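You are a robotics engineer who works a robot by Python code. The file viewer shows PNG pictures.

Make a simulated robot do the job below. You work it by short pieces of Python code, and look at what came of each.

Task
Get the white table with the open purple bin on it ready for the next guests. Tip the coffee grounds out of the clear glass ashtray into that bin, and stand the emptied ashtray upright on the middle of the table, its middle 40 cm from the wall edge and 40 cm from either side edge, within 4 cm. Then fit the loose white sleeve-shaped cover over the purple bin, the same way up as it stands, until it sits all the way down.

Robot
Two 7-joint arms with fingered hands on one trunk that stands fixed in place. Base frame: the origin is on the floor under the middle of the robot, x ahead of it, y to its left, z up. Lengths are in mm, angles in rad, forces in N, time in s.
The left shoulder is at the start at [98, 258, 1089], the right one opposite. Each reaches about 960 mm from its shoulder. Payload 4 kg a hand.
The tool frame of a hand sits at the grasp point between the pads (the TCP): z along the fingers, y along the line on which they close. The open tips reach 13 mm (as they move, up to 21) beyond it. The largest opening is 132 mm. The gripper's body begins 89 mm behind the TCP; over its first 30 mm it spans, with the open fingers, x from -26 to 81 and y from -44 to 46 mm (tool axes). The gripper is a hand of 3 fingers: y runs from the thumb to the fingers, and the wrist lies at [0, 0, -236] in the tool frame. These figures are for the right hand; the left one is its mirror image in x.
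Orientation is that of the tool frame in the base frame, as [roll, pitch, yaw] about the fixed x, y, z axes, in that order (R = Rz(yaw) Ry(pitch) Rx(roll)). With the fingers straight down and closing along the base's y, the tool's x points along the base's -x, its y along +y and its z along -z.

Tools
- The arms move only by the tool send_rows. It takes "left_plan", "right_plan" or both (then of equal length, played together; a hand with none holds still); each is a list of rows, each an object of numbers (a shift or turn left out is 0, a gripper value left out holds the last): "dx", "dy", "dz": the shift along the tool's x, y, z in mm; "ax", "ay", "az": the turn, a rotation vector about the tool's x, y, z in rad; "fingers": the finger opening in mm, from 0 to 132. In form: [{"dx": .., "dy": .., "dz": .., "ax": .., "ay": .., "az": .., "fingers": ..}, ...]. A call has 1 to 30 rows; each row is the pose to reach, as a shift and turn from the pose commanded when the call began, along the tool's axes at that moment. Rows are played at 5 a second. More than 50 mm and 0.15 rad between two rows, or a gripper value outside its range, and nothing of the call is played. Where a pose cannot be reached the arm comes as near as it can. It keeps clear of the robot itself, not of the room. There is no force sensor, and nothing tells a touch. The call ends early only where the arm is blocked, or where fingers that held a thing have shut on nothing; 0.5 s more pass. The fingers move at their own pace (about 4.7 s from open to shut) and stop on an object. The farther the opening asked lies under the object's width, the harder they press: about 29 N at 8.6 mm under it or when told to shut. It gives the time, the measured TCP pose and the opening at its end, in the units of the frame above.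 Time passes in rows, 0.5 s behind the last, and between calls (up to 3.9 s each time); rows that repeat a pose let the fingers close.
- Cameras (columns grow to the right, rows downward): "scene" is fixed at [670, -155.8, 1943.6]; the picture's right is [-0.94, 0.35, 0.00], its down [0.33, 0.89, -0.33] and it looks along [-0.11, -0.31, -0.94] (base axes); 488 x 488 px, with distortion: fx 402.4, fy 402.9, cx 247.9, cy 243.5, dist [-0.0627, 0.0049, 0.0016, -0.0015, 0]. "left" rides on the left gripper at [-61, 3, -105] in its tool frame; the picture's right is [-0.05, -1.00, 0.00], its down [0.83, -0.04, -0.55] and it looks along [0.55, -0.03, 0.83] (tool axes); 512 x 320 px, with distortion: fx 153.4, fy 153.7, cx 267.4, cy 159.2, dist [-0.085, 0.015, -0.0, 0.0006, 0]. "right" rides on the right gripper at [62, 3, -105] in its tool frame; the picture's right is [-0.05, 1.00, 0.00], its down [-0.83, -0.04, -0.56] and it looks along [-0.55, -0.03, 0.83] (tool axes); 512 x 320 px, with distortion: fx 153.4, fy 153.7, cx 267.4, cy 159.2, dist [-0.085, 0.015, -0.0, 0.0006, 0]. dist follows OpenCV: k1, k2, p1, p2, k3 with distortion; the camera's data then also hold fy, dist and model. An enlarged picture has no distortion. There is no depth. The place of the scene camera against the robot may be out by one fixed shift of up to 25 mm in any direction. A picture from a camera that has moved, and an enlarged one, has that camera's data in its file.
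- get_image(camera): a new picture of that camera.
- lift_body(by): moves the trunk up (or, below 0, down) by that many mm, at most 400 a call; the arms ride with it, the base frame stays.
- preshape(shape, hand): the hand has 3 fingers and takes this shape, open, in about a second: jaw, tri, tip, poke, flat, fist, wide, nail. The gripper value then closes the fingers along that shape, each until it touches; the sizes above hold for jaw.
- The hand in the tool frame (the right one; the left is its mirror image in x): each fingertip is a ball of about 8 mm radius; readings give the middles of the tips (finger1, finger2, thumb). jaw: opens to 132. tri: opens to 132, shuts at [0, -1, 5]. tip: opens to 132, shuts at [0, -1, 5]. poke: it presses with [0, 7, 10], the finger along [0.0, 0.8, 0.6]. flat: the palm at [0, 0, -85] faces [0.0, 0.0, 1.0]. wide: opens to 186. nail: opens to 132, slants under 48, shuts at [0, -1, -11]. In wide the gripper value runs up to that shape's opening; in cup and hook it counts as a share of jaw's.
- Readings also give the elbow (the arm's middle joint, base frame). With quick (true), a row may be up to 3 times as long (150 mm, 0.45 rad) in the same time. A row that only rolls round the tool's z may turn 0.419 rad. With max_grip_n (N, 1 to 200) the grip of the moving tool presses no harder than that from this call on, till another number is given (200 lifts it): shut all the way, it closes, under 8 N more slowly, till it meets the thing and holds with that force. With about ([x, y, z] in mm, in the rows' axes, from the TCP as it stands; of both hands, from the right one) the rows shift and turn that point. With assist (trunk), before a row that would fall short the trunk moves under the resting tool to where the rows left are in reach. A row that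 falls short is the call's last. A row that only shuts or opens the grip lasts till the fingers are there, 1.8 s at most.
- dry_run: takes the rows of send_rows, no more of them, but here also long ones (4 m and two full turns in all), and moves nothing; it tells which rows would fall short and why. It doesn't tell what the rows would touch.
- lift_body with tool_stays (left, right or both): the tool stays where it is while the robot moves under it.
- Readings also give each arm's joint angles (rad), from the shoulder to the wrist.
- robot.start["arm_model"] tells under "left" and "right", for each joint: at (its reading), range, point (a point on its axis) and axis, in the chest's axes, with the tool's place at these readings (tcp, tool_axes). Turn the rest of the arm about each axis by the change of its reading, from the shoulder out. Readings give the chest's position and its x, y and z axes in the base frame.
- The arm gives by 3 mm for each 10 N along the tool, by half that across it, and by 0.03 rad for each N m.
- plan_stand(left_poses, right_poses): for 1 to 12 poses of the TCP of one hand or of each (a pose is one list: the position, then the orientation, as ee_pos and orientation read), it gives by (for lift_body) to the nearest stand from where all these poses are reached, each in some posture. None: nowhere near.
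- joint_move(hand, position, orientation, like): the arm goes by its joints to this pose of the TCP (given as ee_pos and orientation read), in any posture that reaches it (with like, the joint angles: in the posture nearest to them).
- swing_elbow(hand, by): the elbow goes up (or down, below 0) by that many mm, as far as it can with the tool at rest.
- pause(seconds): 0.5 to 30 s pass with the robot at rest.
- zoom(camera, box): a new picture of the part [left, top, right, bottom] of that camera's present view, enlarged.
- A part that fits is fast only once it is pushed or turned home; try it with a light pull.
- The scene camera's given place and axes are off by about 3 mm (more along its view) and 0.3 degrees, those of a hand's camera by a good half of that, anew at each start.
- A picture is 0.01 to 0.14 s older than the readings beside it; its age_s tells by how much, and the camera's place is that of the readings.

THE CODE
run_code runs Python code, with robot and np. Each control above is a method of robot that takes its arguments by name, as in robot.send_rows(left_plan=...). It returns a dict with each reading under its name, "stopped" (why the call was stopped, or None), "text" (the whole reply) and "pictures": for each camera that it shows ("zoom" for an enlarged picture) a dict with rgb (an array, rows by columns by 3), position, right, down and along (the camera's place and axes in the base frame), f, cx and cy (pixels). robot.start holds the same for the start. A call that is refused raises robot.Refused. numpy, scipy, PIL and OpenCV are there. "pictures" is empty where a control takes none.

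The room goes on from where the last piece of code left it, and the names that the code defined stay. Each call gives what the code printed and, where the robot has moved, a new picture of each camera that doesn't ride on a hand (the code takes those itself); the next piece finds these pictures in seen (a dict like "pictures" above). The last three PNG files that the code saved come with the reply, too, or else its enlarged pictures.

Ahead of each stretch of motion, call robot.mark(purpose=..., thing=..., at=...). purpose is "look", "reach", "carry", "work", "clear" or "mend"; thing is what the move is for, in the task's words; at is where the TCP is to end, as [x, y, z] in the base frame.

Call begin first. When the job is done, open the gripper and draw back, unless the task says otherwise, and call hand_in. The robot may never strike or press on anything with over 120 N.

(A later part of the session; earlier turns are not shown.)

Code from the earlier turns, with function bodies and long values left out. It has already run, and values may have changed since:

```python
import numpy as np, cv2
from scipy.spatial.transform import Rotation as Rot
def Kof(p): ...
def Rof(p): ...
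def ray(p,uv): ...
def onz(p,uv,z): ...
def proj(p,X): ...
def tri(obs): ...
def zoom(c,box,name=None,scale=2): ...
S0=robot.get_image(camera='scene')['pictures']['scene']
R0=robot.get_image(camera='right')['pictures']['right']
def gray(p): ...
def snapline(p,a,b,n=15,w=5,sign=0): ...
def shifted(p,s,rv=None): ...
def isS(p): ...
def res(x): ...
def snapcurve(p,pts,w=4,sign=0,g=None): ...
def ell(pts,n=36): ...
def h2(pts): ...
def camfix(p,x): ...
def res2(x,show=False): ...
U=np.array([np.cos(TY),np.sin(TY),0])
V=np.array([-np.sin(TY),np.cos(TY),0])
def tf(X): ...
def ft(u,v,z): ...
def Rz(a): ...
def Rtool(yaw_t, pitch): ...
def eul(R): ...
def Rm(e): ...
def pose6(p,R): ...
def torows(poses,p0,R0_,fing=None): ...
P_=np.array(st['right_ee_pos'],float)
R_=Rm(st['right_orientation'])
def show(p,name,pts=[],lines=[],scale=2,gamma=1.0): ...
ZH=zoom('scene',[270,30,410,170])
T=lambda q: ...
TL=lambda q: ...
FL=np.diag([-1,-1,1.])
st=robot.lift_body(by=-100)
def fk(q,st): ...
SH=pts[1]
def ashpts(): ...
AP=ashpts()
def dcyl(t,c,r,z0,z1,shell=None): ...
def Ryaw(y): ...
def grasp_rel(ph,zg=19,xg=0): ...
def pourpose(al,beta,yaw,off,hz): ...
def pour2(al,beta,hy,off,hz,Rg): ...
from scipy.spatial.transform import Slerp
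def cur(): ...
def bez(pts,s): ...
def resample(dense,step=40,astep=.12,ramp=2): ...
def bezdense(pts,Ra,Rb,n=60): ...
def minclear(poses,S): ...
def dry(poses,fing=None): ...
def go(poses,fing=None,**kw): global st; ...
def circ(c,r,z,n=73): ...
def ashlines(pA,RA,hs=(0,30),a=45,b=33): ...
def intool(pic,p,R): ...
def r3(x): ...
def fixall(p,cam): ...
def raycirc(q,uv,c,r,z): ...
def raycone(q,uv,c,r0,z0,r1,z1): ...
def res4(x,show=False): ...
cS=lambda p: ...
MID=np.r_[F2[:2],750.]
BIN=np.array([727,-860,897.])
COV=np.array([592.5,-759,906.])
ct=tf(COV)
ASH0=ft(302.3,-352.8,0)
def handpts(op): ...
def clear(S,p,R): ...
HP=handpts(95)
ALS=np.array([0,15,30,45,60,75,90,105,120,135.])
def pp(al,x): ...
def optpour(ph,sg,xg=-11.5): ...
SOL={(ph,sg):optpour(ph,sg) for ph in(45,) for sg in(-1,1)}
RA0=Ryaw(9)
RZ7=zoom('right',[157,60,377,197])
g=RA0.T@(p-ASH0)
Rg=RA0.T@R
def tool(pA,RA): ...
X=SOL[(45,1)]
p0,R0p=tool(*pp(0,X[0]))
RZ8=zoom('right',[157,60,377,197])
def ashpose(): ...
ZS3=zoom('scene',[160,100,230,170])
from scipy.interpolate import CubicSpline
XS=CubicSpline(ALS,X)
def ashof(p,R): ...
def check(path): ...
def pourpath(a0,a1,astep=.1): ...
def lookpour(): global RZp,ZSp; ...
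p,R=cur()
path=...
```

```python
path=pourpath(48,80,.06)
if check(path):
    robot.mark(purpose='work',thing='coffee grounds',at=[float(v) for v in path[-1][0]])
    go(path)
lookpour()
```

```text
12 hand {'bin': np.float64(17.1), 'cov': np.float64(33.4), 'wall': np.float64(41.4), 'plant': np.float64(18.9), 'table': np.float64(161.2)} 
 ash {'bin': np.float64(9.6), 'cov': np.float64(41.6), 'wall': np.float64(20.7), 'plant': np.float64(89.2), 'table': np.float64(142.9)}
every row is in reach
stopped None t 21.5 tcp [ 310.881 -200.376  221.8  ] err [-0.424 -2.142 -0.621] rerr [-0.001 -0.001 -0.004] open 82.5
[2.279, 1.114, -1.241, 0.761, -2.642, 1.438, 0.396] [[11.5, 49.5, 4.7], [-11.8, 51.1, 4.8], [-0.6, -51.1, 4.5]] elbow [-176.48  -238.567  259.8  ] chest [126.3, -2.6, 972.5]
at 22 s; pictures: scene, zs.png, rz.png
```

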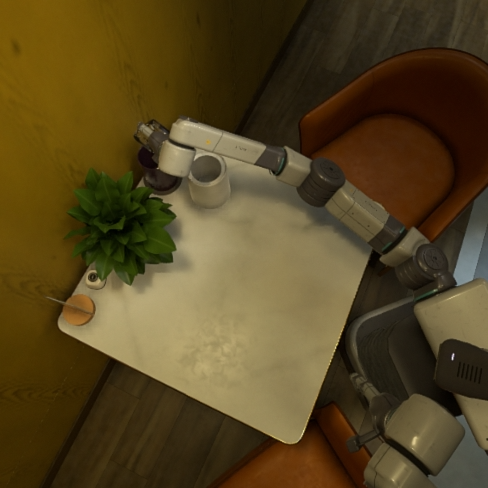

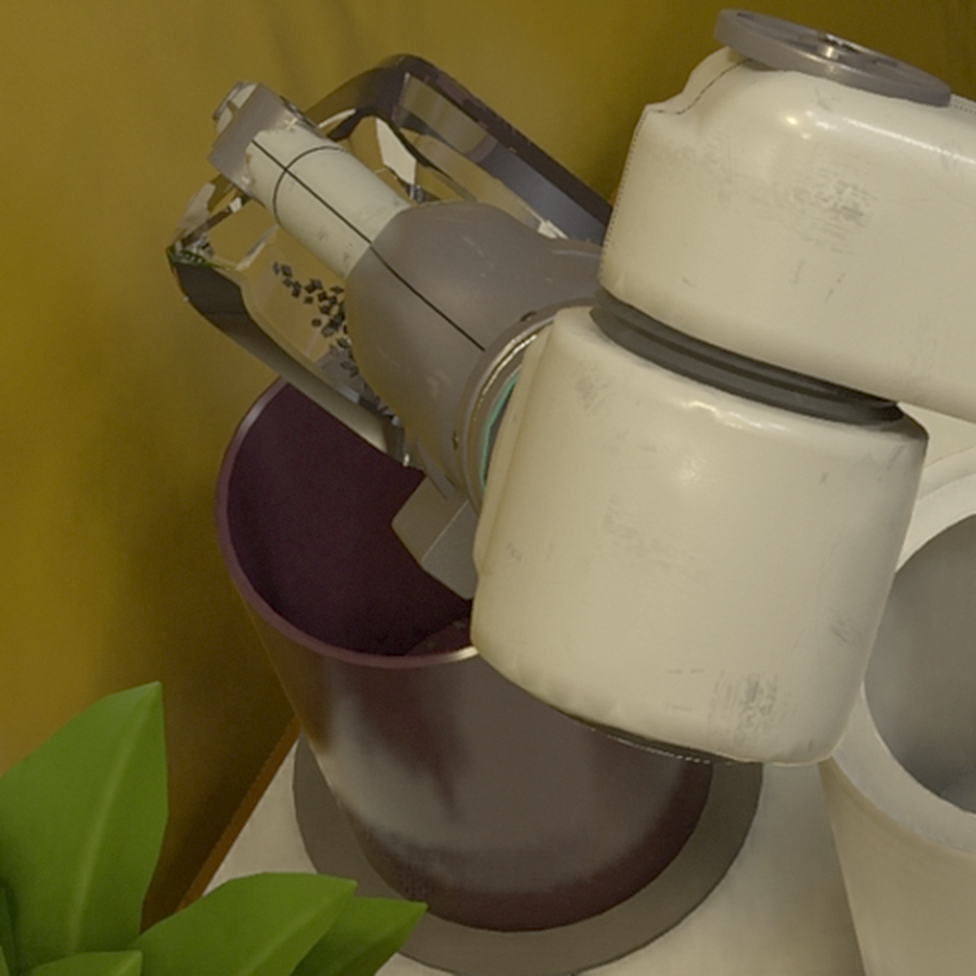

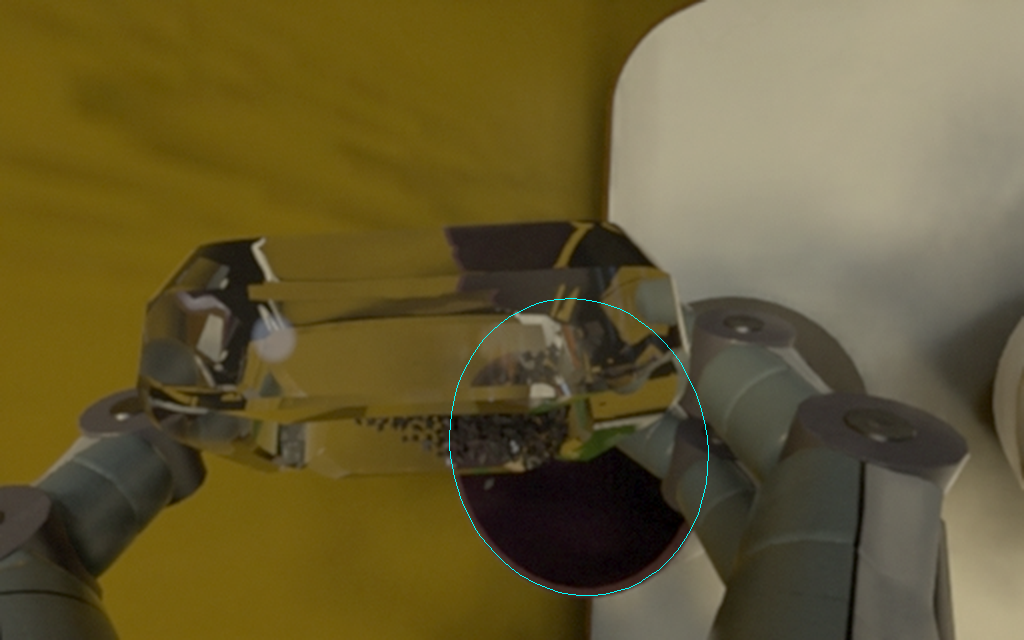

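```python
X[7,4]=17;X[8,4]=26;X[6,4]=14;XS=CubicSpline(ALS,X)
path=pourpath(80,112,.05)
if check(path):
    robot.mark(purpose='work',thing='coffee grounds',at=[float(v) for v in path[-1][0]])
    go(path)
lookpour()
```

```text
16 hand {'bin': np.float64(20.4), 'cov': np.float64(31.2), 'wall': np.float64(41.5), 'plant': np.float64(12.7), 'table': np.float64(167.4)} 
 ash {'bin': np.float64(15.8), 'cov': np.float64(60.7), 'wall': np.float64(20.5), 'plant': np.float64(50.7), 'table': np.float64(151.8)}
every row is in reach
stopped None t 26.9 tcp [ 304.048 -172.122  229.1  ] err [-0.123  0.558 -0.143] rerr [ 0.002  0.003 -0.001] open 82.5
[2.149, 1.436, -1.353, 1.346, -2.782, 1.112, 0.241] [[11.5, 49.5, 4.7], [-11.8, 51.1, 4.8], [-0.6, -51.1, 4.5]] elbow [-216.02  -335.844  223.5  ] chest [125.9, -2.6, 972.5]
at 27 s; pictures: scene, zs.png, rz.png
```

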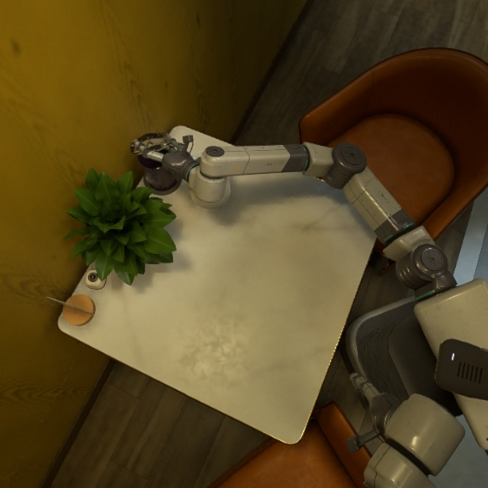

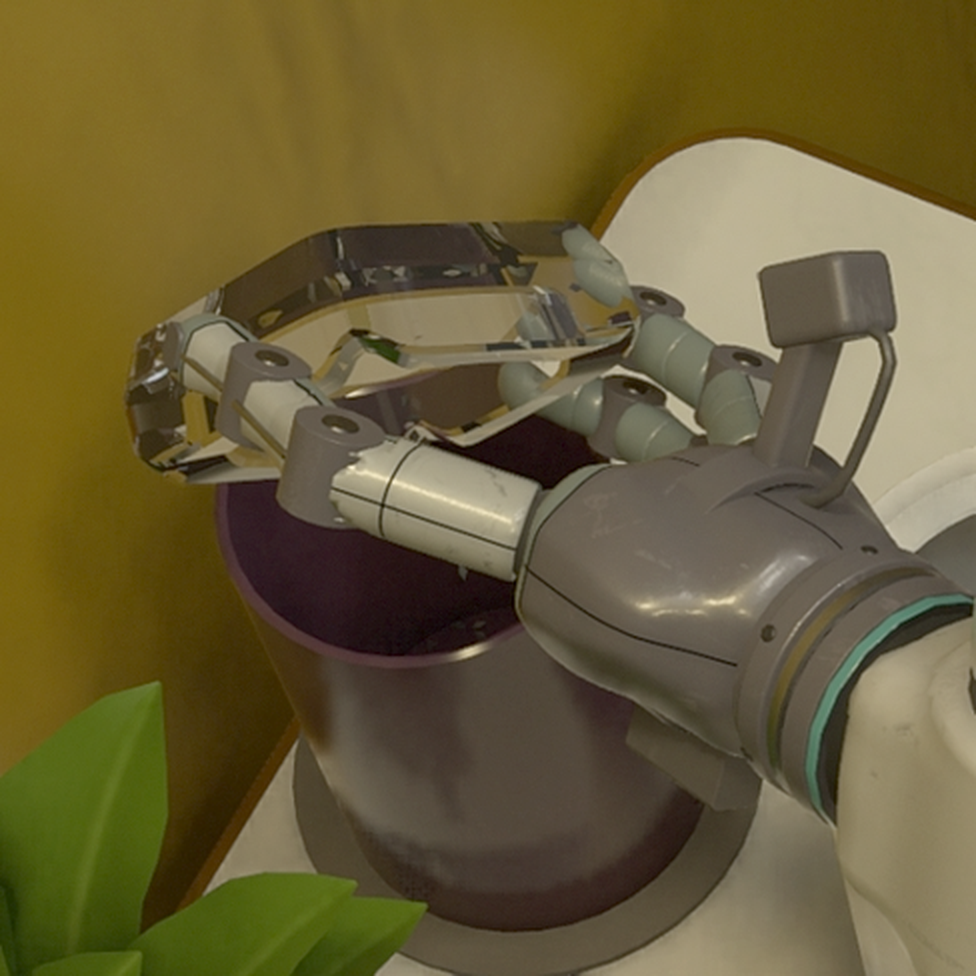

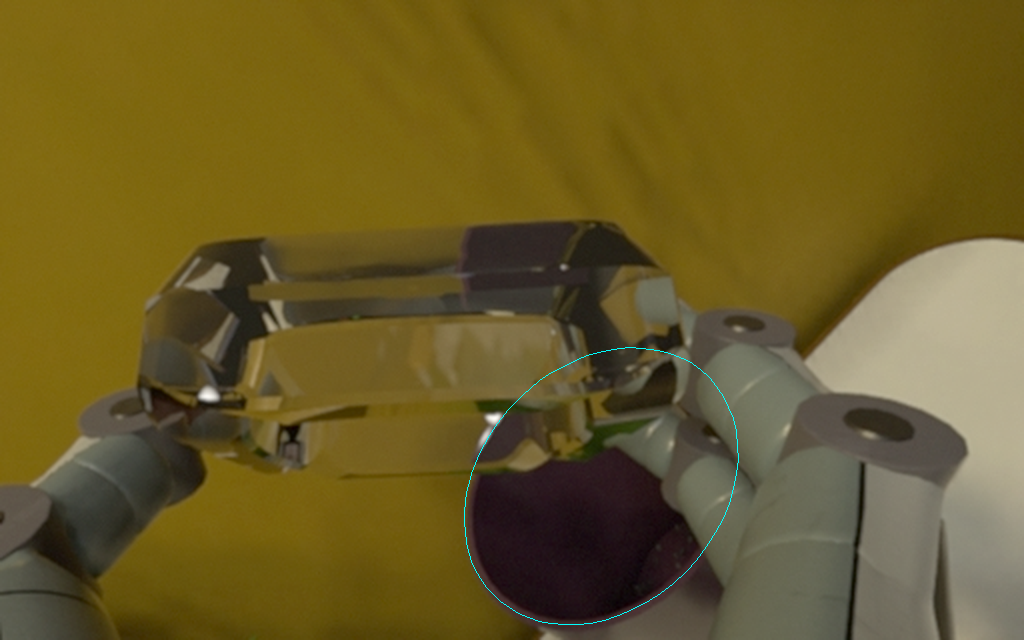

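```python
Zc=zoom('right',[215,115,345,196]);show(cS(Zc),'rz.png',gamma=.6)
Zd=zoom('scene',[110,105,250,245]);show(cS(Zd),'zs.png',gamma=.7)
p,R=cur();RA1=Ryaw(0);pe,Re=tool(MID+[0,0,14],RA1)
sl=Slerp([0,1],Rot.from_matrix([R,Re]))
cp=[p,ft(250,-215,300),ft(40,-230,310),pe+[0,0,170],pe]
dense=[(bez(cp,s),sl(min(1,s/.72)).as_matrix()) for s in np.linspace(0,1,100)]
path=resample(dense,36,.135);ok=check(path)
print([round(np.linalg.norm(q[0]-236*q[1][:,2]-SH)) for q in path])
```

```text
25 hand {'bin': np.float64(30.8), 'cov': np.float64(32.0), 'wall': np.float64(68.8), 'plant': np.float64(16.8), 'table': np.float64(15.0)} 
 ash {'bin': np.float64(33.1), 'cov': np.float64(53.8), 'wall': np.float64(34.7), 'plant': np.float64(52.2), 'table': np.float64(14.0)}
every row is in reach
[592, 589, 584, 577, 568, 559, 549, 539, 528, 516, 504, 492, 478, 465, 451, 436, 421, 406, 391, 377, 367, 362, 359, 359, 359]
at 28 s; pictures: scene, rz.png, zs.png
```

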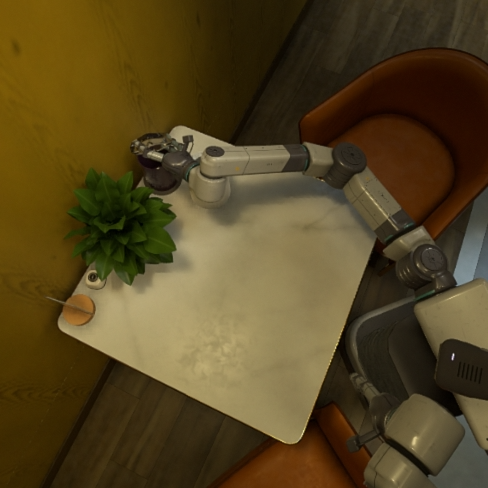

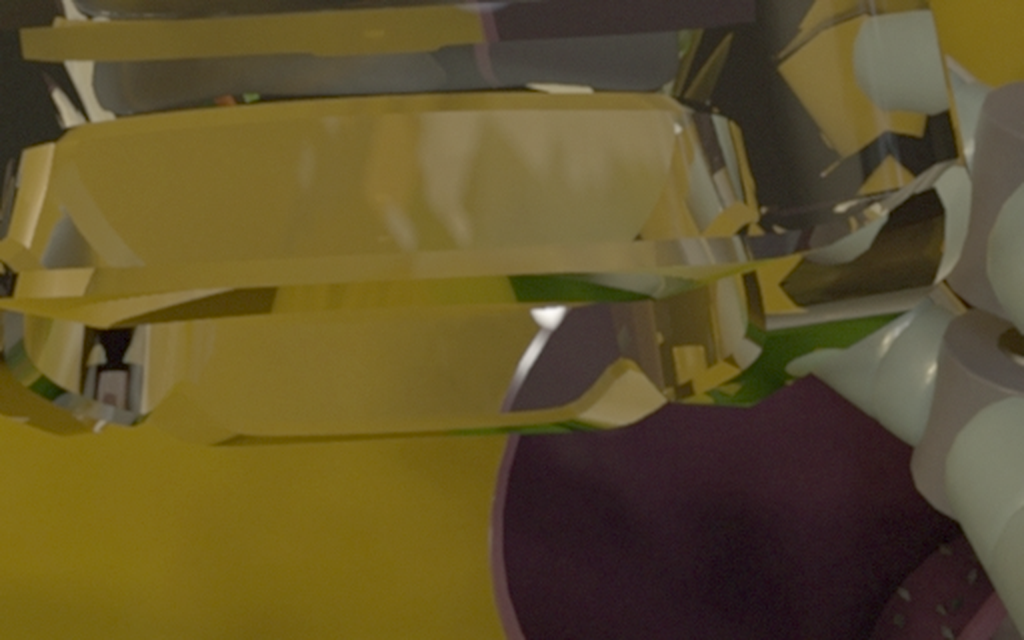

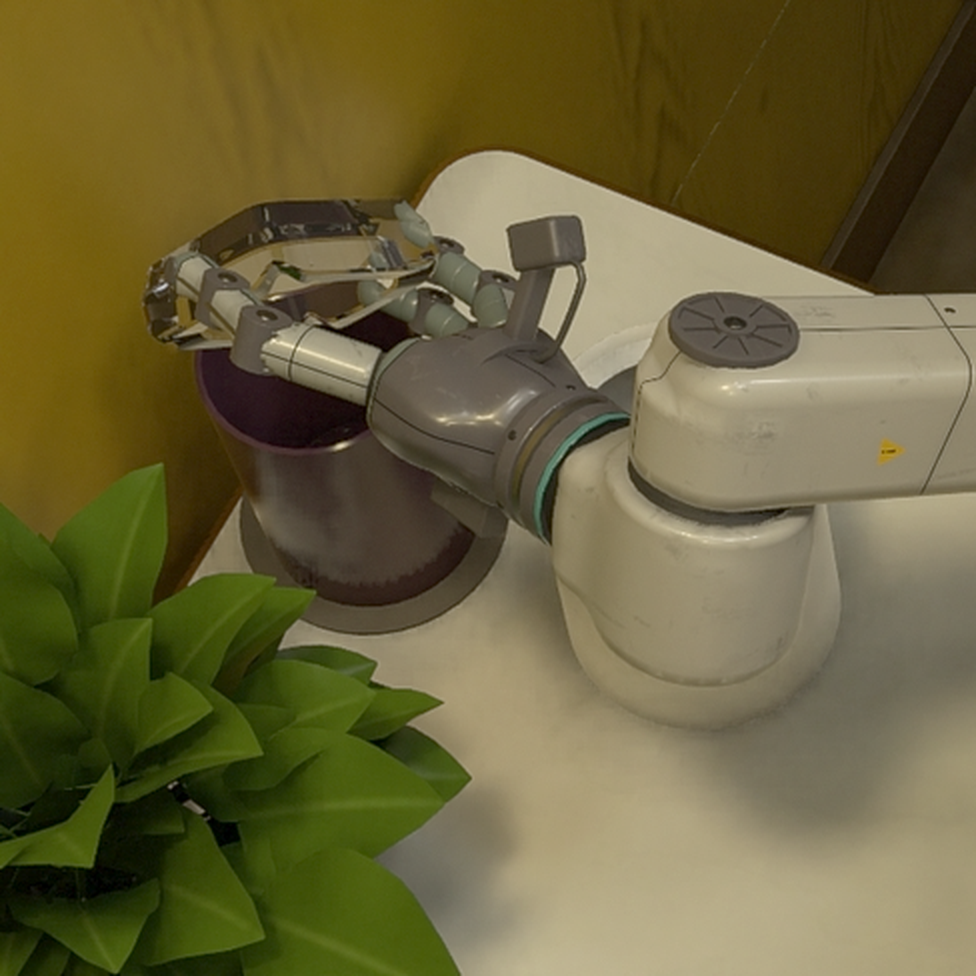

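```python
robot.mark(purpose='carry',thing='emptied ashtray',at=[float(v) for v in tool(MID,RA1)[0]])
d1=resample(dense[:80],36,.135);go(d1)
if not st['stopped'] and tf(st['right_elbow'])[2]>170:
    p,R=cur();path=resample([(p,R)]+dense[82:],32,.12)
    if check(path): go(path)
c=proj(cS(S0),MID)[0]
Zd=zoom('scene',[int(c[0]-45),int(c[1]-45),int(c[0]+45),int(c[1]+45)]);show(cS(Zd),'zs.png',gamma=.7,lines=ashlines(*ashpose(),(0,31),45,33),pts=[MID])
RZ9=zoom('right',[157,60,377,197]);show(cS(RZ9),'rz.png',gamma=.8,lines=ashlines(*ashpose(),(0,31),47,34))
```

```text
stopped None t 33.0 tcp [  4.511 -41.294 154.3  ] err [ 0.049 -0.806 -0.192] rerr [0.003 0.001 0.002] open 82.4
[2.066, 1.649, -1.154, 2.087, -2.082, 1.632, 2.667] [[11.5, 49.5, 4.7], [-11.8, 51.1, 4.8], [-0.6, -51.1, 4.5]] elbow [-261.895 -392.566  219.7  ] chest [124.2, -1.3, 973.1]
7 hand {'bin': np.float64(275.2), 'cov': np.float64(118.6), 'wall': np.float64(380.4), 'plant': np.float64(94.6), 'table': np.float64(15.0)} 
 ash {'bin': np.float64(236.4), 'cov': np.float64(97.3), 'wall': np.float64(342.1), 'plant': np.float64(61.7), 'table': np.float64(14.0)}
every row is in reach
stopped None t 34.8 tcp [-10.36    2.635  36.8  ] err [0.497 1.018 2.4  ] rerr [ 0.002 -0.     0.001] open 82.4
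[1.862, 1.574, -1.272, 2.164, -2.272, 1.499, 2.939] [[11.5, 49.5, 4.7], [-11.8, 51.1, 4.8], [-0.6, -51.1, 4.5]] elbow [-239.644 -372.686  210.3  ] chest [124.5, -1.2, 973.0]
at 35 s; pictures: scene, zs.png, rz.png
```

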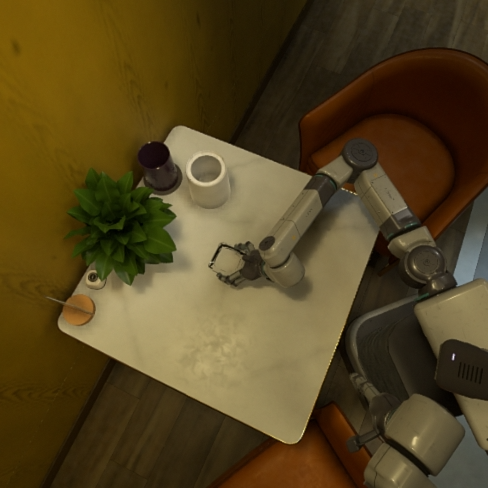

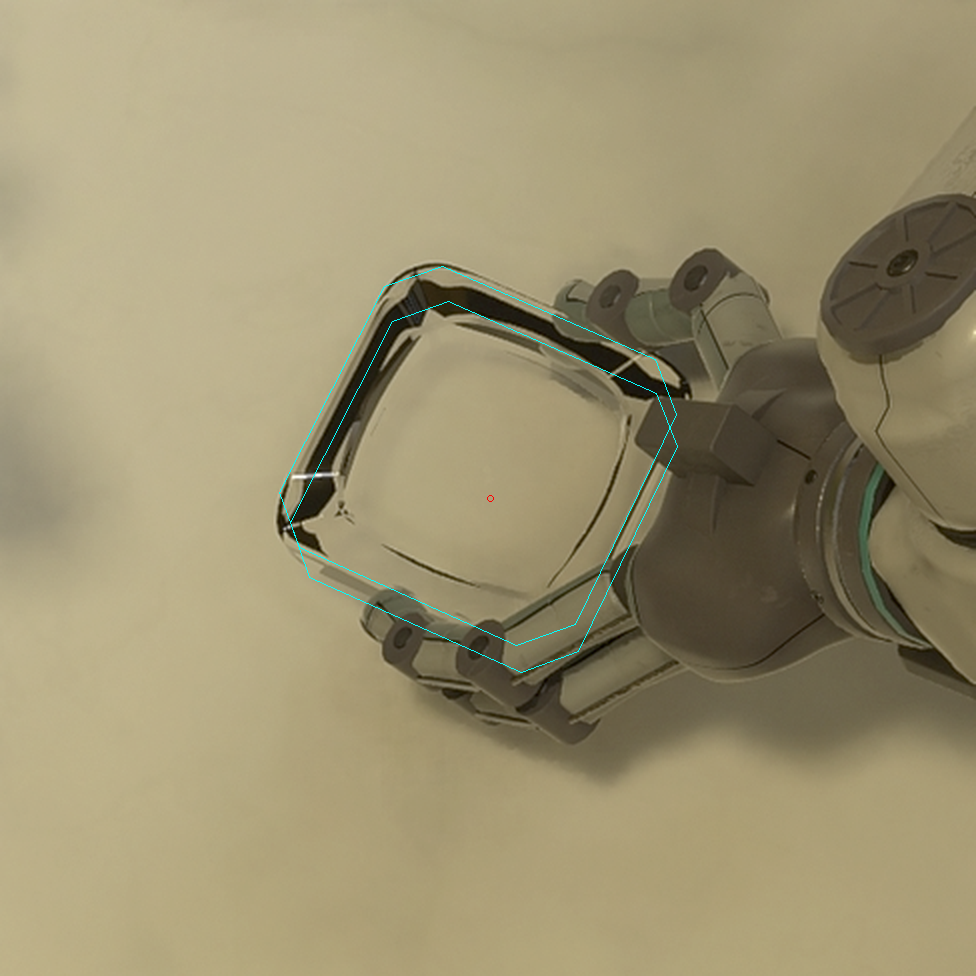

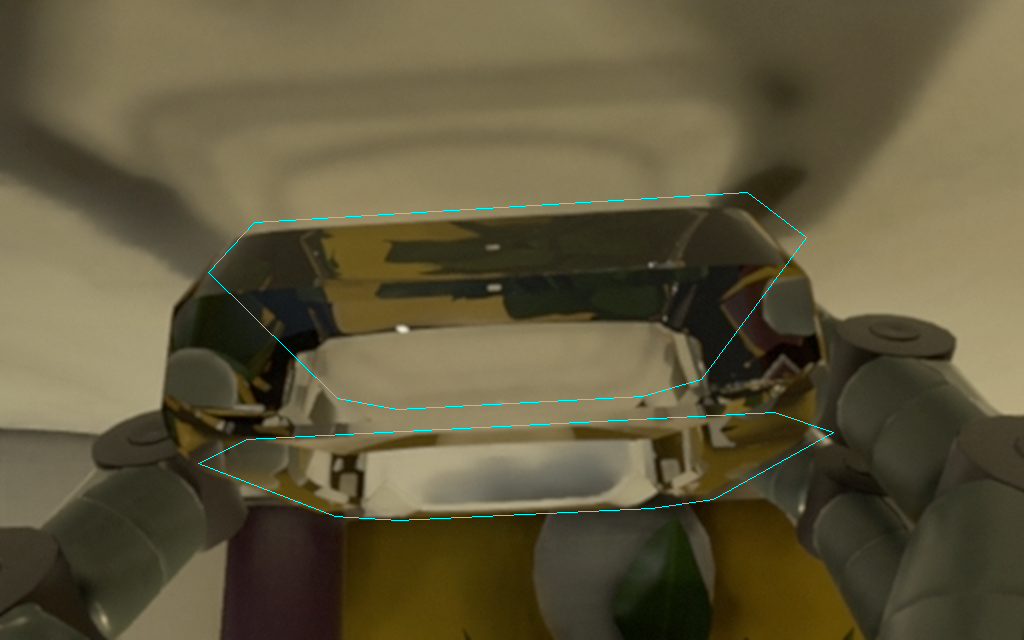

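```python
Zd=zoom('scene',[205,240,250,285]);show(cS(Zd),'zs.png',gamma=.7)
Ze=zoom('scene',[125,115,240,230]);show(cS(Ze),'ze.png',gamma=.6,lines=[circ(BIN,49.7,897),circ(COV,45.8,899)])
Zf=zoom('right',[265,115,345,175]);show(cS(Zf),'rz.png',gamma=.6)
```

```text
at 35 s; pictures: zs.png, ze.png, rz.png
```

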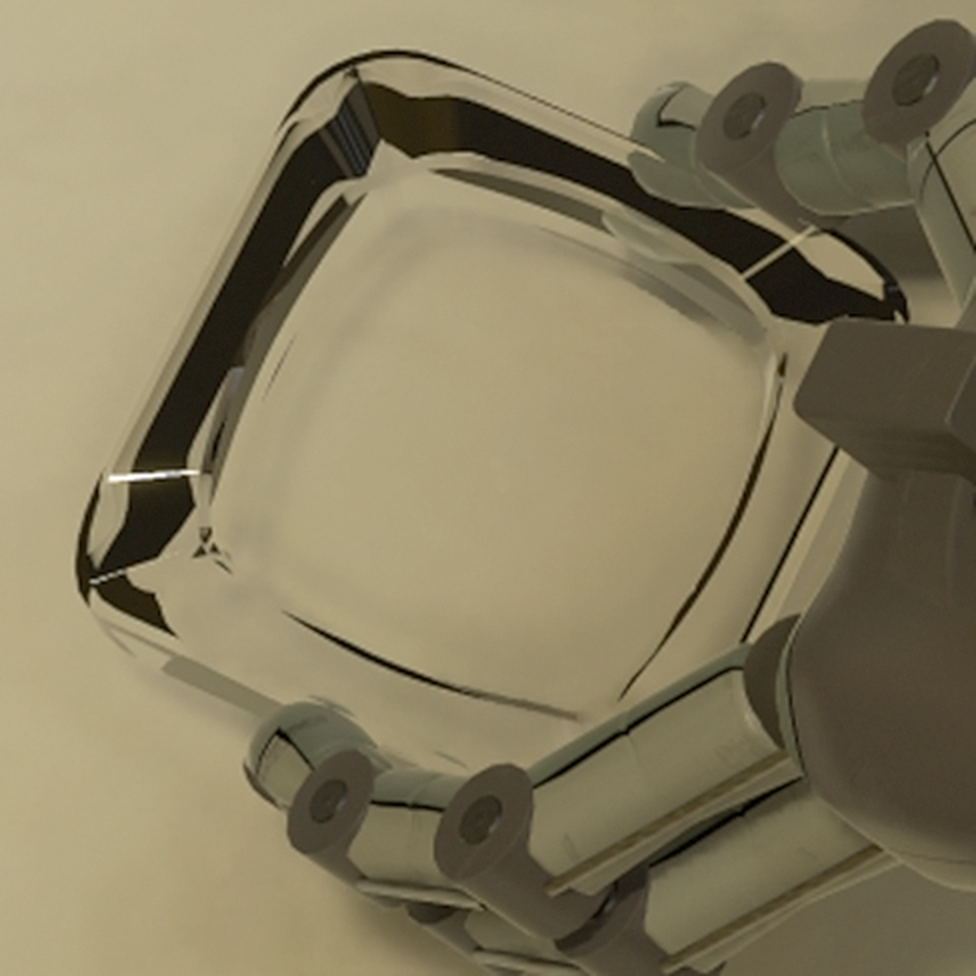

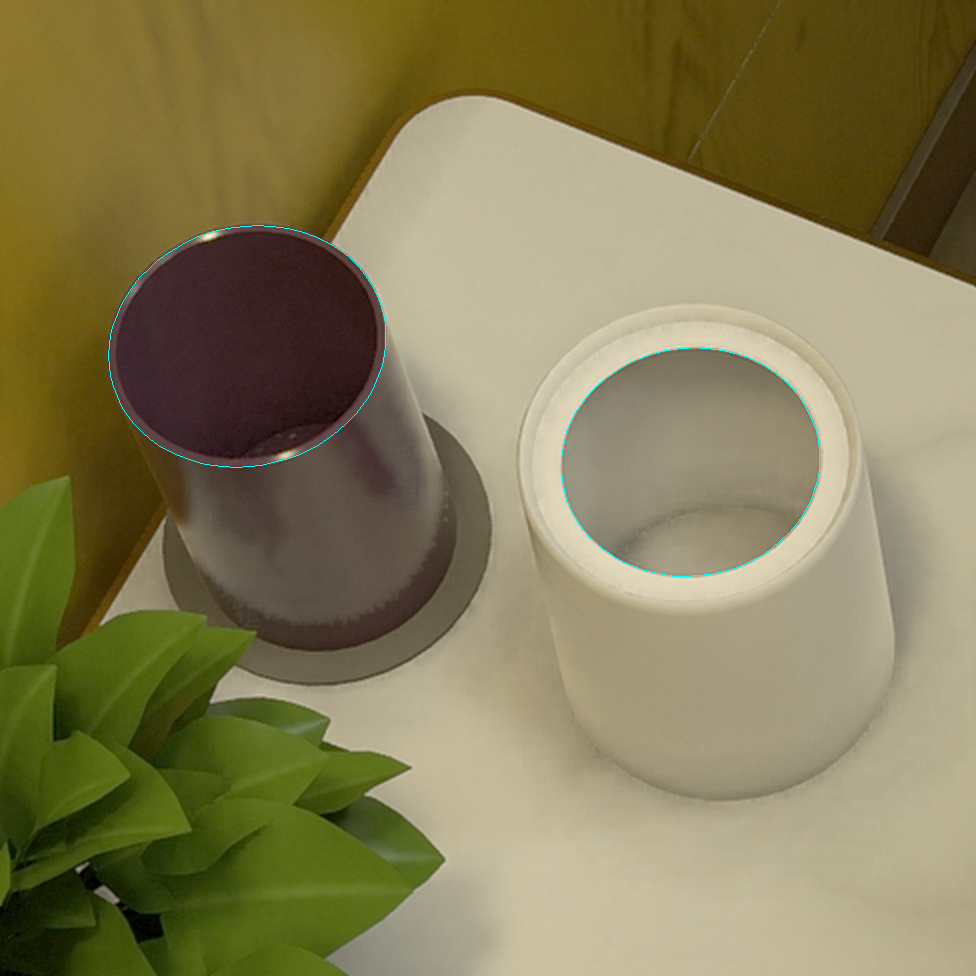

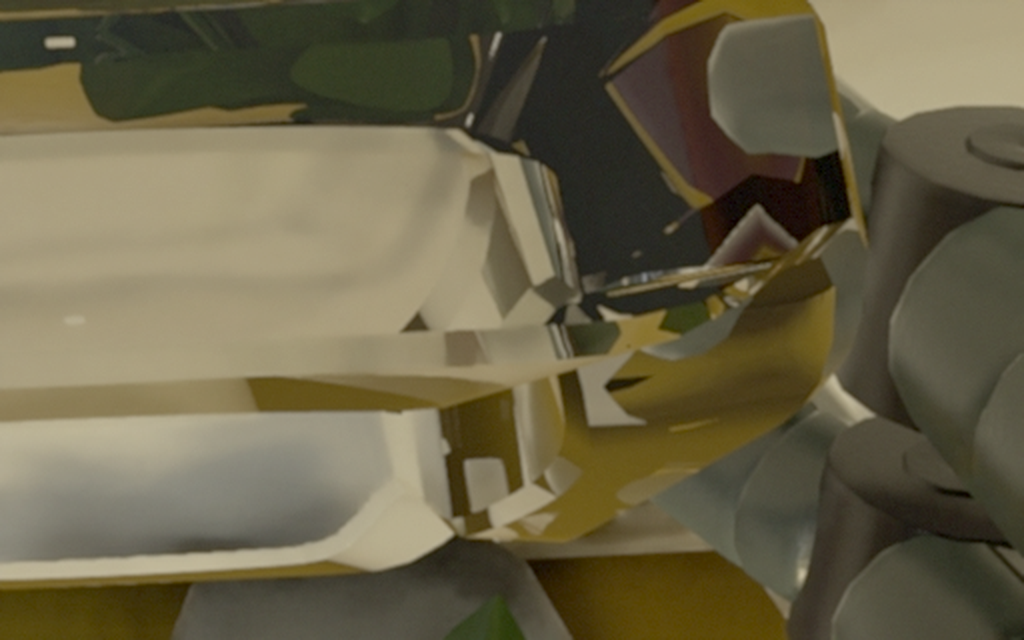

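```python
p,R=cur();pe,Re=tool(MID+[0,0,-.4],RA1)
path=resample(bezdense([p,pe],R,Re),6)
if check(path):
    go(path)
    RZ9=zoom('right',[157,60,377,197]);show(cS(RZ9),'rz.png',gamma=.8,lines=ashlines(*ashpose(),(0,31),47,34))
# finger geometry from earlier pictures
def onx(q,uv,x):
    v=ray(q,uv);o=q['position'];return o+v*(x-o[0])/v[0]
q=intool(cS(ZH),P_,R_)
print([onx(q,h2(uv),-23) for uv in[(362,800),(362,893)]],[onx(q,h2(uv),1) for uv in[(440,772),(437,868)]],onx(q,h2((350,635)),-22))
q=intool(cS(R0),P_,R_)
print([onx(q,h2(uv),23) for uv in[(775,315),(735,259)]],[onx(q,h2(uv),12) for uv in[(308,365),(328,306)]])
```

```text
5 hand {'bin': np.float64(299.4), 'cov': np.float64(152.5), 'wall': np.float64(393.3), 'plant': np.float64(110.2), 'table': np.float64(0.6)} 
 ash {'bin': np.float64(264.0), 'cov': np.float64(134.8), 'wall': np.float64(355.0), 'plant': np.float64(74.8), 'table': np.float64(-0.4)}
every row is in reach
stopped None t 36.1 tcp [-8.805  2.485 20.   ] err [2.052 0.867 0.   ] rerr [-0.004 -0.006 -0.001] open 82.4
[1.833, 1.58, -1.288, 2.171, -2.302, 1.463, 2.962] [[11.5, 49.5, 4.7], [-11.8, 51.1, 4.8], [-0.6, -51.1, 4.5]] elbow [-243.959 -372.873  212.3  ] chest [124.2, -1.1, 973.2]
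[array([-23.   ,  60.743, -54.849]), array([-23.   ,  73.23 , -26.014])] [array([  1.   ,  59.729, -54.357]), array([  1.   ,  72.353, -24.381])] [-22.     33.976 -93.257]
[array([ 23.   ,  53.971, -51.78 ]), array([ 23.   ,  61.547, -21.573])] [array([ 12.   , -56.552, -50.187]), array([ 12.   , -68.569, -20.577])]
at 36 s; pictures: scene, rz.png
```

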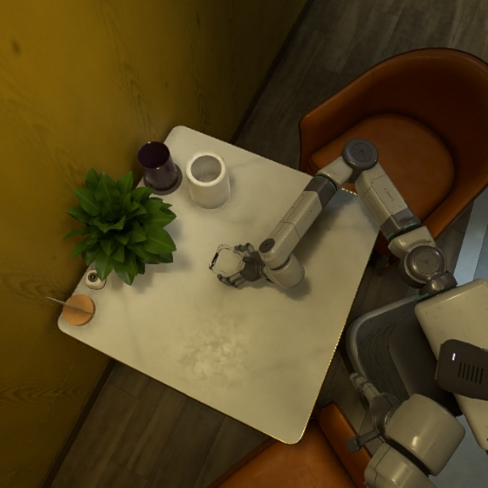

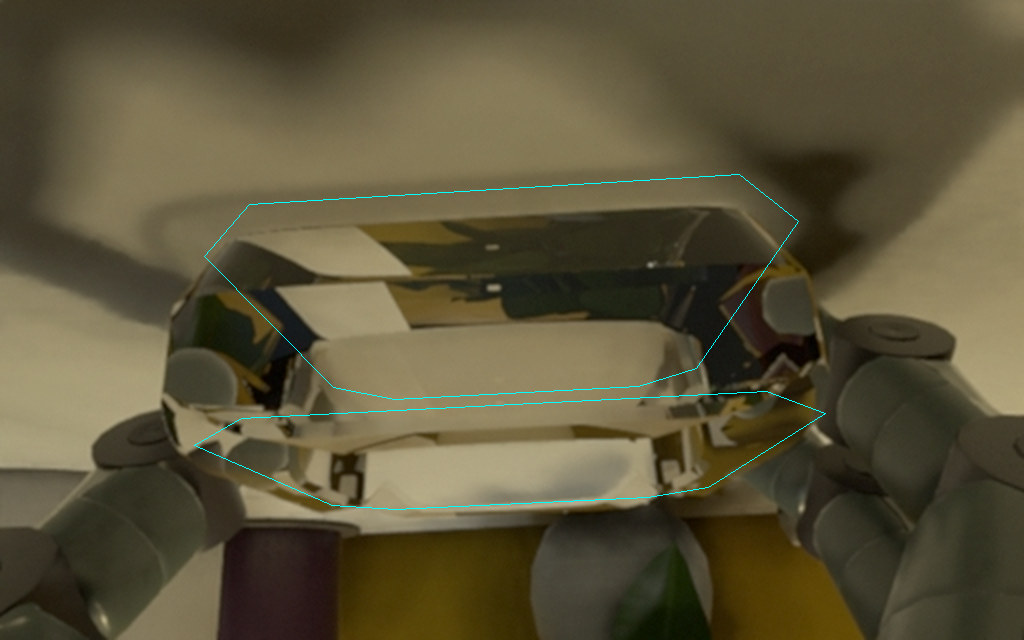

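```python
def handpts(op):
    S=[];h=op/2+8;tz=np.interp(op,[132,186],[5,-13])
    pip=(np.interp(op,[80,132,186],[50,58,68]),np.interp(op,[80,132,186],[-48,-52,-62]));dip=(np.interp(op,[80,132,186],[52,70,88]),np.interp(op,[80,132,186],[-20,-23,-37]))
    for x,sg in [(12,1),(-12,1),(0,-1)]:
        J=[(x,sg*30,-93),(x,sg*pip[0],pip[1]),(x,sg*dip[0],dip[1]),(x,sg*h,tz)]
        for a,b,r in zip(J[:-1],J[1:],(11,10,8)):
            for s in np.linspace(0,1,5): S.append(np.r_[np.array(a)*(1-s)+np.array(b)*s,r])
    for x in(-14,14):
        for y in(-32,0,32):
            for z in(-99,-124):S.append([x,y,z,15])
    S+= [[64,3,-112,20],[45,3,-115,14],[0,0,-150,38],[0,0,-180,45],[0,0,-210,52],[0,0,-240,55]]
    return np.array(S,float)
Rc=Rtool(3,40)@FL;pc=COV-[0,0,26]-5*Rc[:,2];prec=pc-85*Rc[:,2]
p,R=cur()
robot.mark(purpose='clear',thing='emptied ashtray',at=[float(v) for v in p-70*R[:,2]+[0,0,30]])
go([(p,R)]*2,116)
p,R=cur()
path=resample(bezdense([p,p-70*R[:,2]+[0,0,70],prec-130*Rc[:,2]-[0,0,30],prec],R,Rc),38)
mt=tf(MID);S=handpts(116)
print('ash clear',[round((dcyl(tf(S[:,:3]@q[1].T+q[0]),mt,47,0,31)-S[:,3]).min()) for q in path])
print(len(path),minclear(path,handpts(132)));d=dry(path);print(d)
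if d.startswith('every') and st['right_opening']>108:
    robot.mark(purpose='reach',thing='white sleeve-shaped cover',at=[float(v) for v in pc])
    go(path,132)
    R4=robot.get_image(camera='right')['pictures']['right'];show(cS(R4),'r.png',gamma=.8,lines=[circ(COV,60.2,906),circ(COV,45.8,899)])
    Zd=zoom('scene',[125,115,305,295]);show(cS(Zd),'zs.png',gamma=.7,pts=[MID+[0,0,20]])
```

```text
stopped None t 38.0 tcp [-11.069   2.357  19.6  ] err [-2.264 -0.128 -0.4  ] rerr [-0.005  0.005 -0.001] open 117.8
[1.831, 1.581, -1.29, 2.171, -2.3, 1.459, 2.964] [[11.8, 67.4, 5.8], [-12.0, 65.8, 6.3], [-0.2, -67.4, 3.8]] elbow [-244.534 -374.425  211.9  ] chest [124.2, -0.9, 973.1]
ash clear [12, 15, 36, 64, 89, 111, 129, 148, 165, 177, 179, 178]
12 {'bin': np.float64(180.8), 'cov': np.float64(37.2), 'wall': np.float64(295.0), 'plant': np.float64(95.4), 'table': np.float64(11.9)}
every row is in reach
stopped None t 40.9 tcp [  92.366 -202.898  186.4  ] err [ 0.105  1.471 -1.451] rerr [ 0.003 -0.     0.004] open 131.9
[2.089, 1.969, -1.18, 1.861, -1.962, 1.272, 2.178] [[11.7, 73.3, 5.4], [-12.4, 73.2, 5.1], [-0.2, -75.4, 4.2]] elbow [-349.232 -453.425  214.   ] chest [123.8, -1.4, 972.7]
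at 41 s; pictures: scene, r.png, zs.png
```

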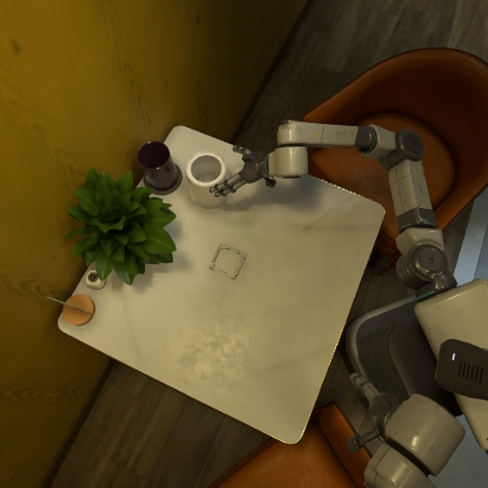

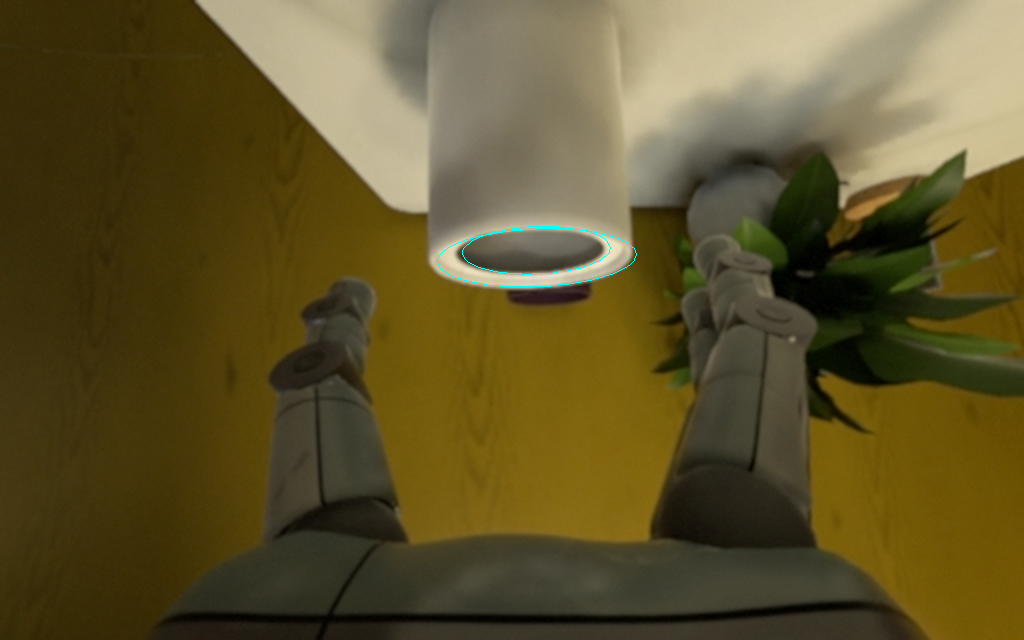

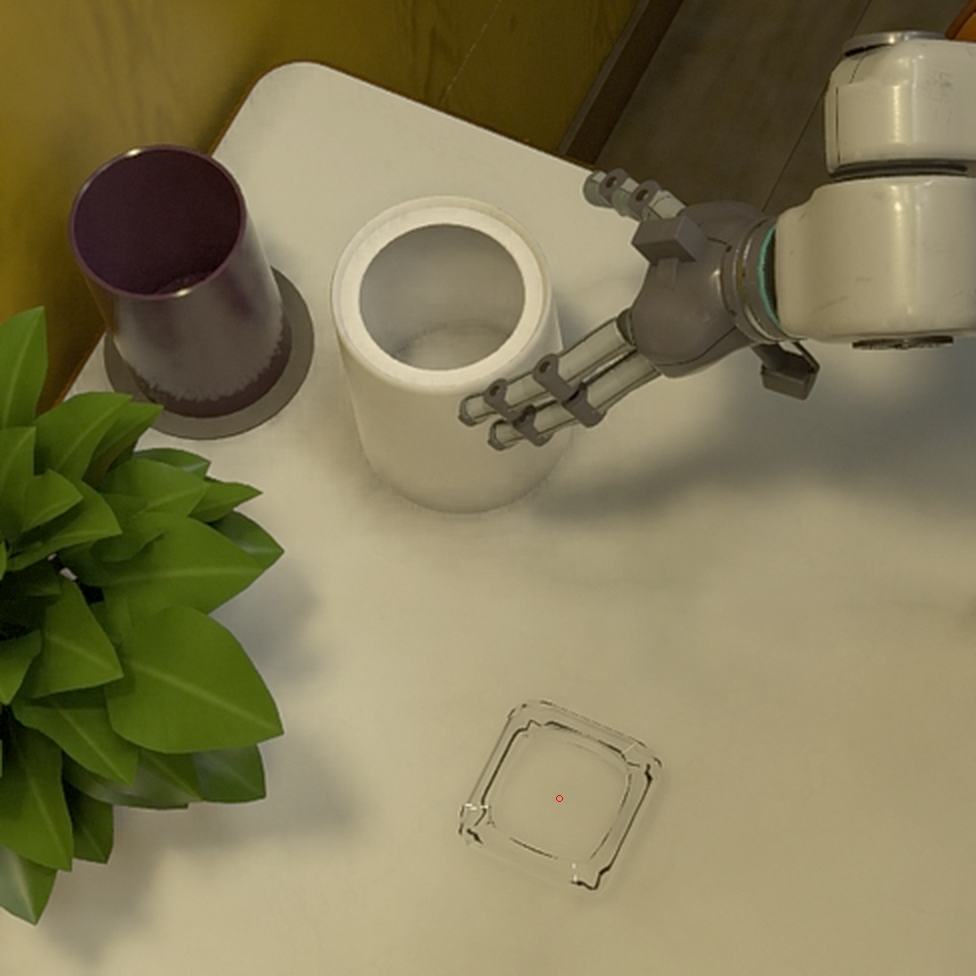

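```python
Zg=zoom('right',[200,85,335,169]);show(cS(Zg),'rz.png',gamma=.8,lines=[circ(COV,60.2,906),circ(COV,45.8,899),circ(BIN,49.7,897)])
p,R=cur();print(R.T@(Zg['position']-p),R.T@Zg['along'])
st=robot.preshape(shape='wide',hand='right');print(st['text'])
Zg2=zoom('right',[200,85,335,169]);show(cS(Zg2),'rz2.png',gamma=.8,lines=[circ(COV,60.2,906),circ(COV,45.8,899),circ(BIN,49.7,897)])
p,R=cur();print(R.T@(Zg2['position']-p),R.T@Zg2['along'])
```

```text
[  61.867    1.331 -105.684] [-0.555 -0.03   0.831]
clock: 41.8
left_ee_pos: [490.8, -12.3, 1160.3]
left_orientation: [3.139, -0.003, -3.14]
left_opening: 131.9
left_shape: jaw
left_fingertips: [[-12.3, 74.3, 4.8], [11.7, 74.6, 4.3], [-0.5, -74.5, 3.7]]
left_joint angles: [2.922, 0.211, -1.627, 1.14, -0.791, 2.019, -0.482]
left_elbow: [368.0, 298.0, 1219.1]
right_ee_pos: [542.1, -711.9, 936.7]
right_orientation: [3.14, 0.874, 2.408]
right_opening: 184.7
right_shape: wide
right_fingertips: [[12.0, 99.8, -10.5], [-11.9, 100.9, -11.2], [0.0, -101.1, -14.8]]
right_joint angles: [2.089, 1.969, -1.182, 1.861, -1.962, 1.271, 2.18]
right_elbow: [50.4, -583.8, 962.3]
trunk travel left (down, up): [-35.0, 427.0]
chest position: [123.7, -1.4, 972.8]
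chest axes: [[0.8929, 0.001, -0.4502], [0.0, 1.0, 0.0022], [0.4502, -0.002, 0.8929]]
[  61.991    1.33  -105.553] [-0.556 -0.03   0.831]
at 42 s; pictures: scene, rz.png, rz2.png
```

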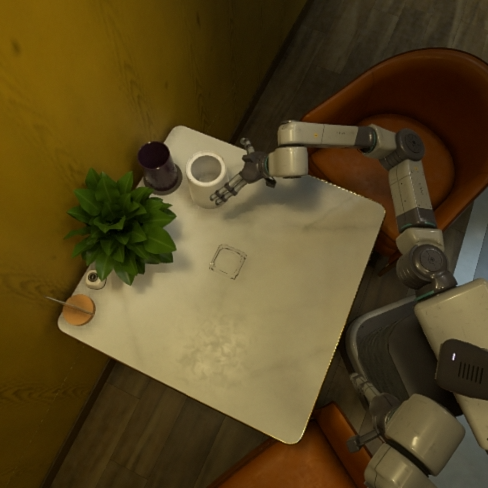

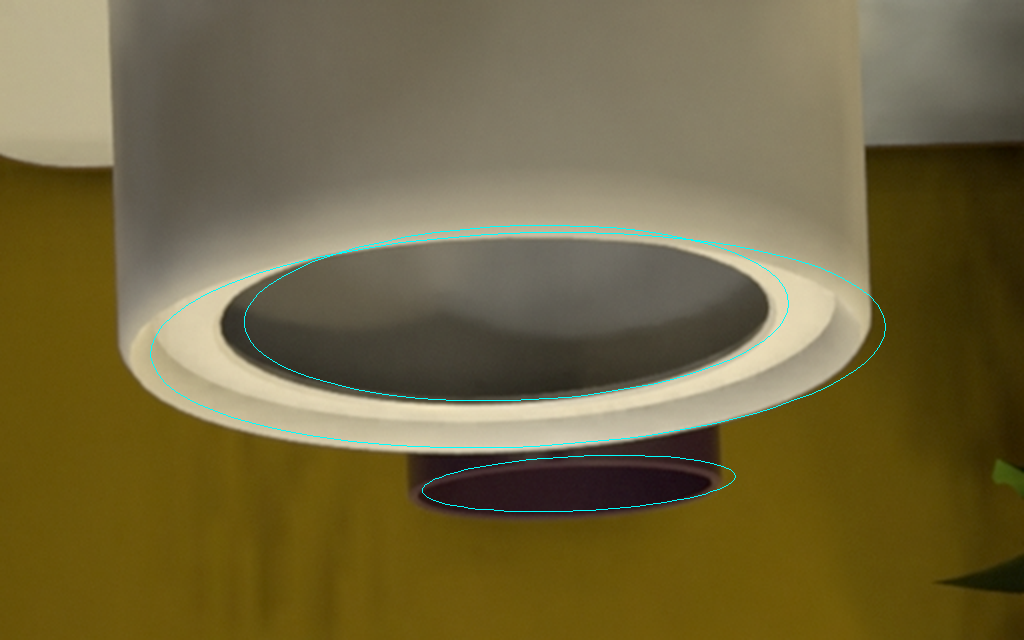

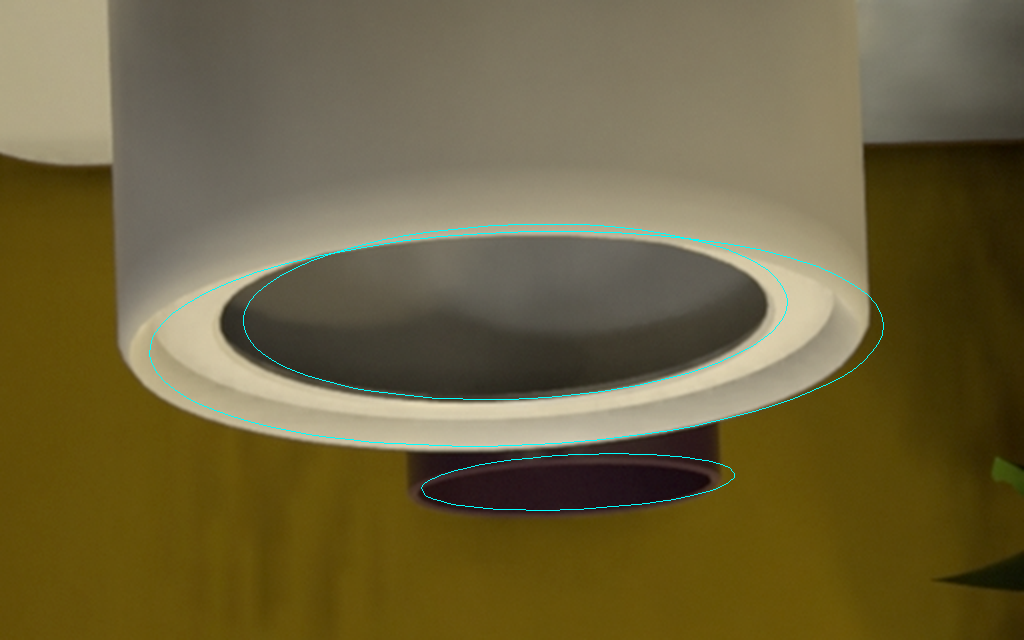

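```python
p,R=cur();pc2=pc-2.7*V+[0,0,1]
path=resample(bezdense([p,pc2],R,Rc),25)
print(len(path),minclear(path,handpts(150)));d=dry(path);print(d)
if d.startswith('every'):
    robot.mark(purpose='reach',thing='white sleeve-shaped cover',at=[float(v) for v in pc2])
    go(path,146)
    R4=robot.get_image(camera='right')['pictures']['right'];show(cS(R4),'r.png',gamma=.8)
    p,R=cur();tips=[p+R@np.array(t) for t in st['right_fingertips']];print([tf(t)-ct for t in tips])
    Zd=zoom('scene',[170,125,260,215]);show(cS(Zd),'zs.png',gamma=.7,pts=tips,lines=[circ(COV,45.8,899)])
```

```text
6 {'bin': np.float64(119.5), 'cov': np.float64(3.4), 'wall': np.float64(234.1), 'plant': np.float64(53.1), 'table': np.float64(117.7)}
every row is in reach
stopped None t 43.3 tcp [ 156.408 -206.814  135.   ] err [-0.878 -3.153  0.786] rerr [-0.002  0.001 -0.001] open 144.7
[2.021, 1.881, -1.281, 1.672, -1.983, 1.086, 2.143] [[12.0, 79.0, 2.0], [-12.7, 79.5, 0.9], [0.4, -81.9, 1.4]] elbow [-318.699 -443.919  217.   ] chest [124.0, -1.6, 972.7]
[array([-15.172,  72.498, -31.444]), array([ -0.173,  73.807, -11.825]), array([  0.557, -87.788, -22.238])]
at 43 s; pictures: scene, r.png, zs.png
```

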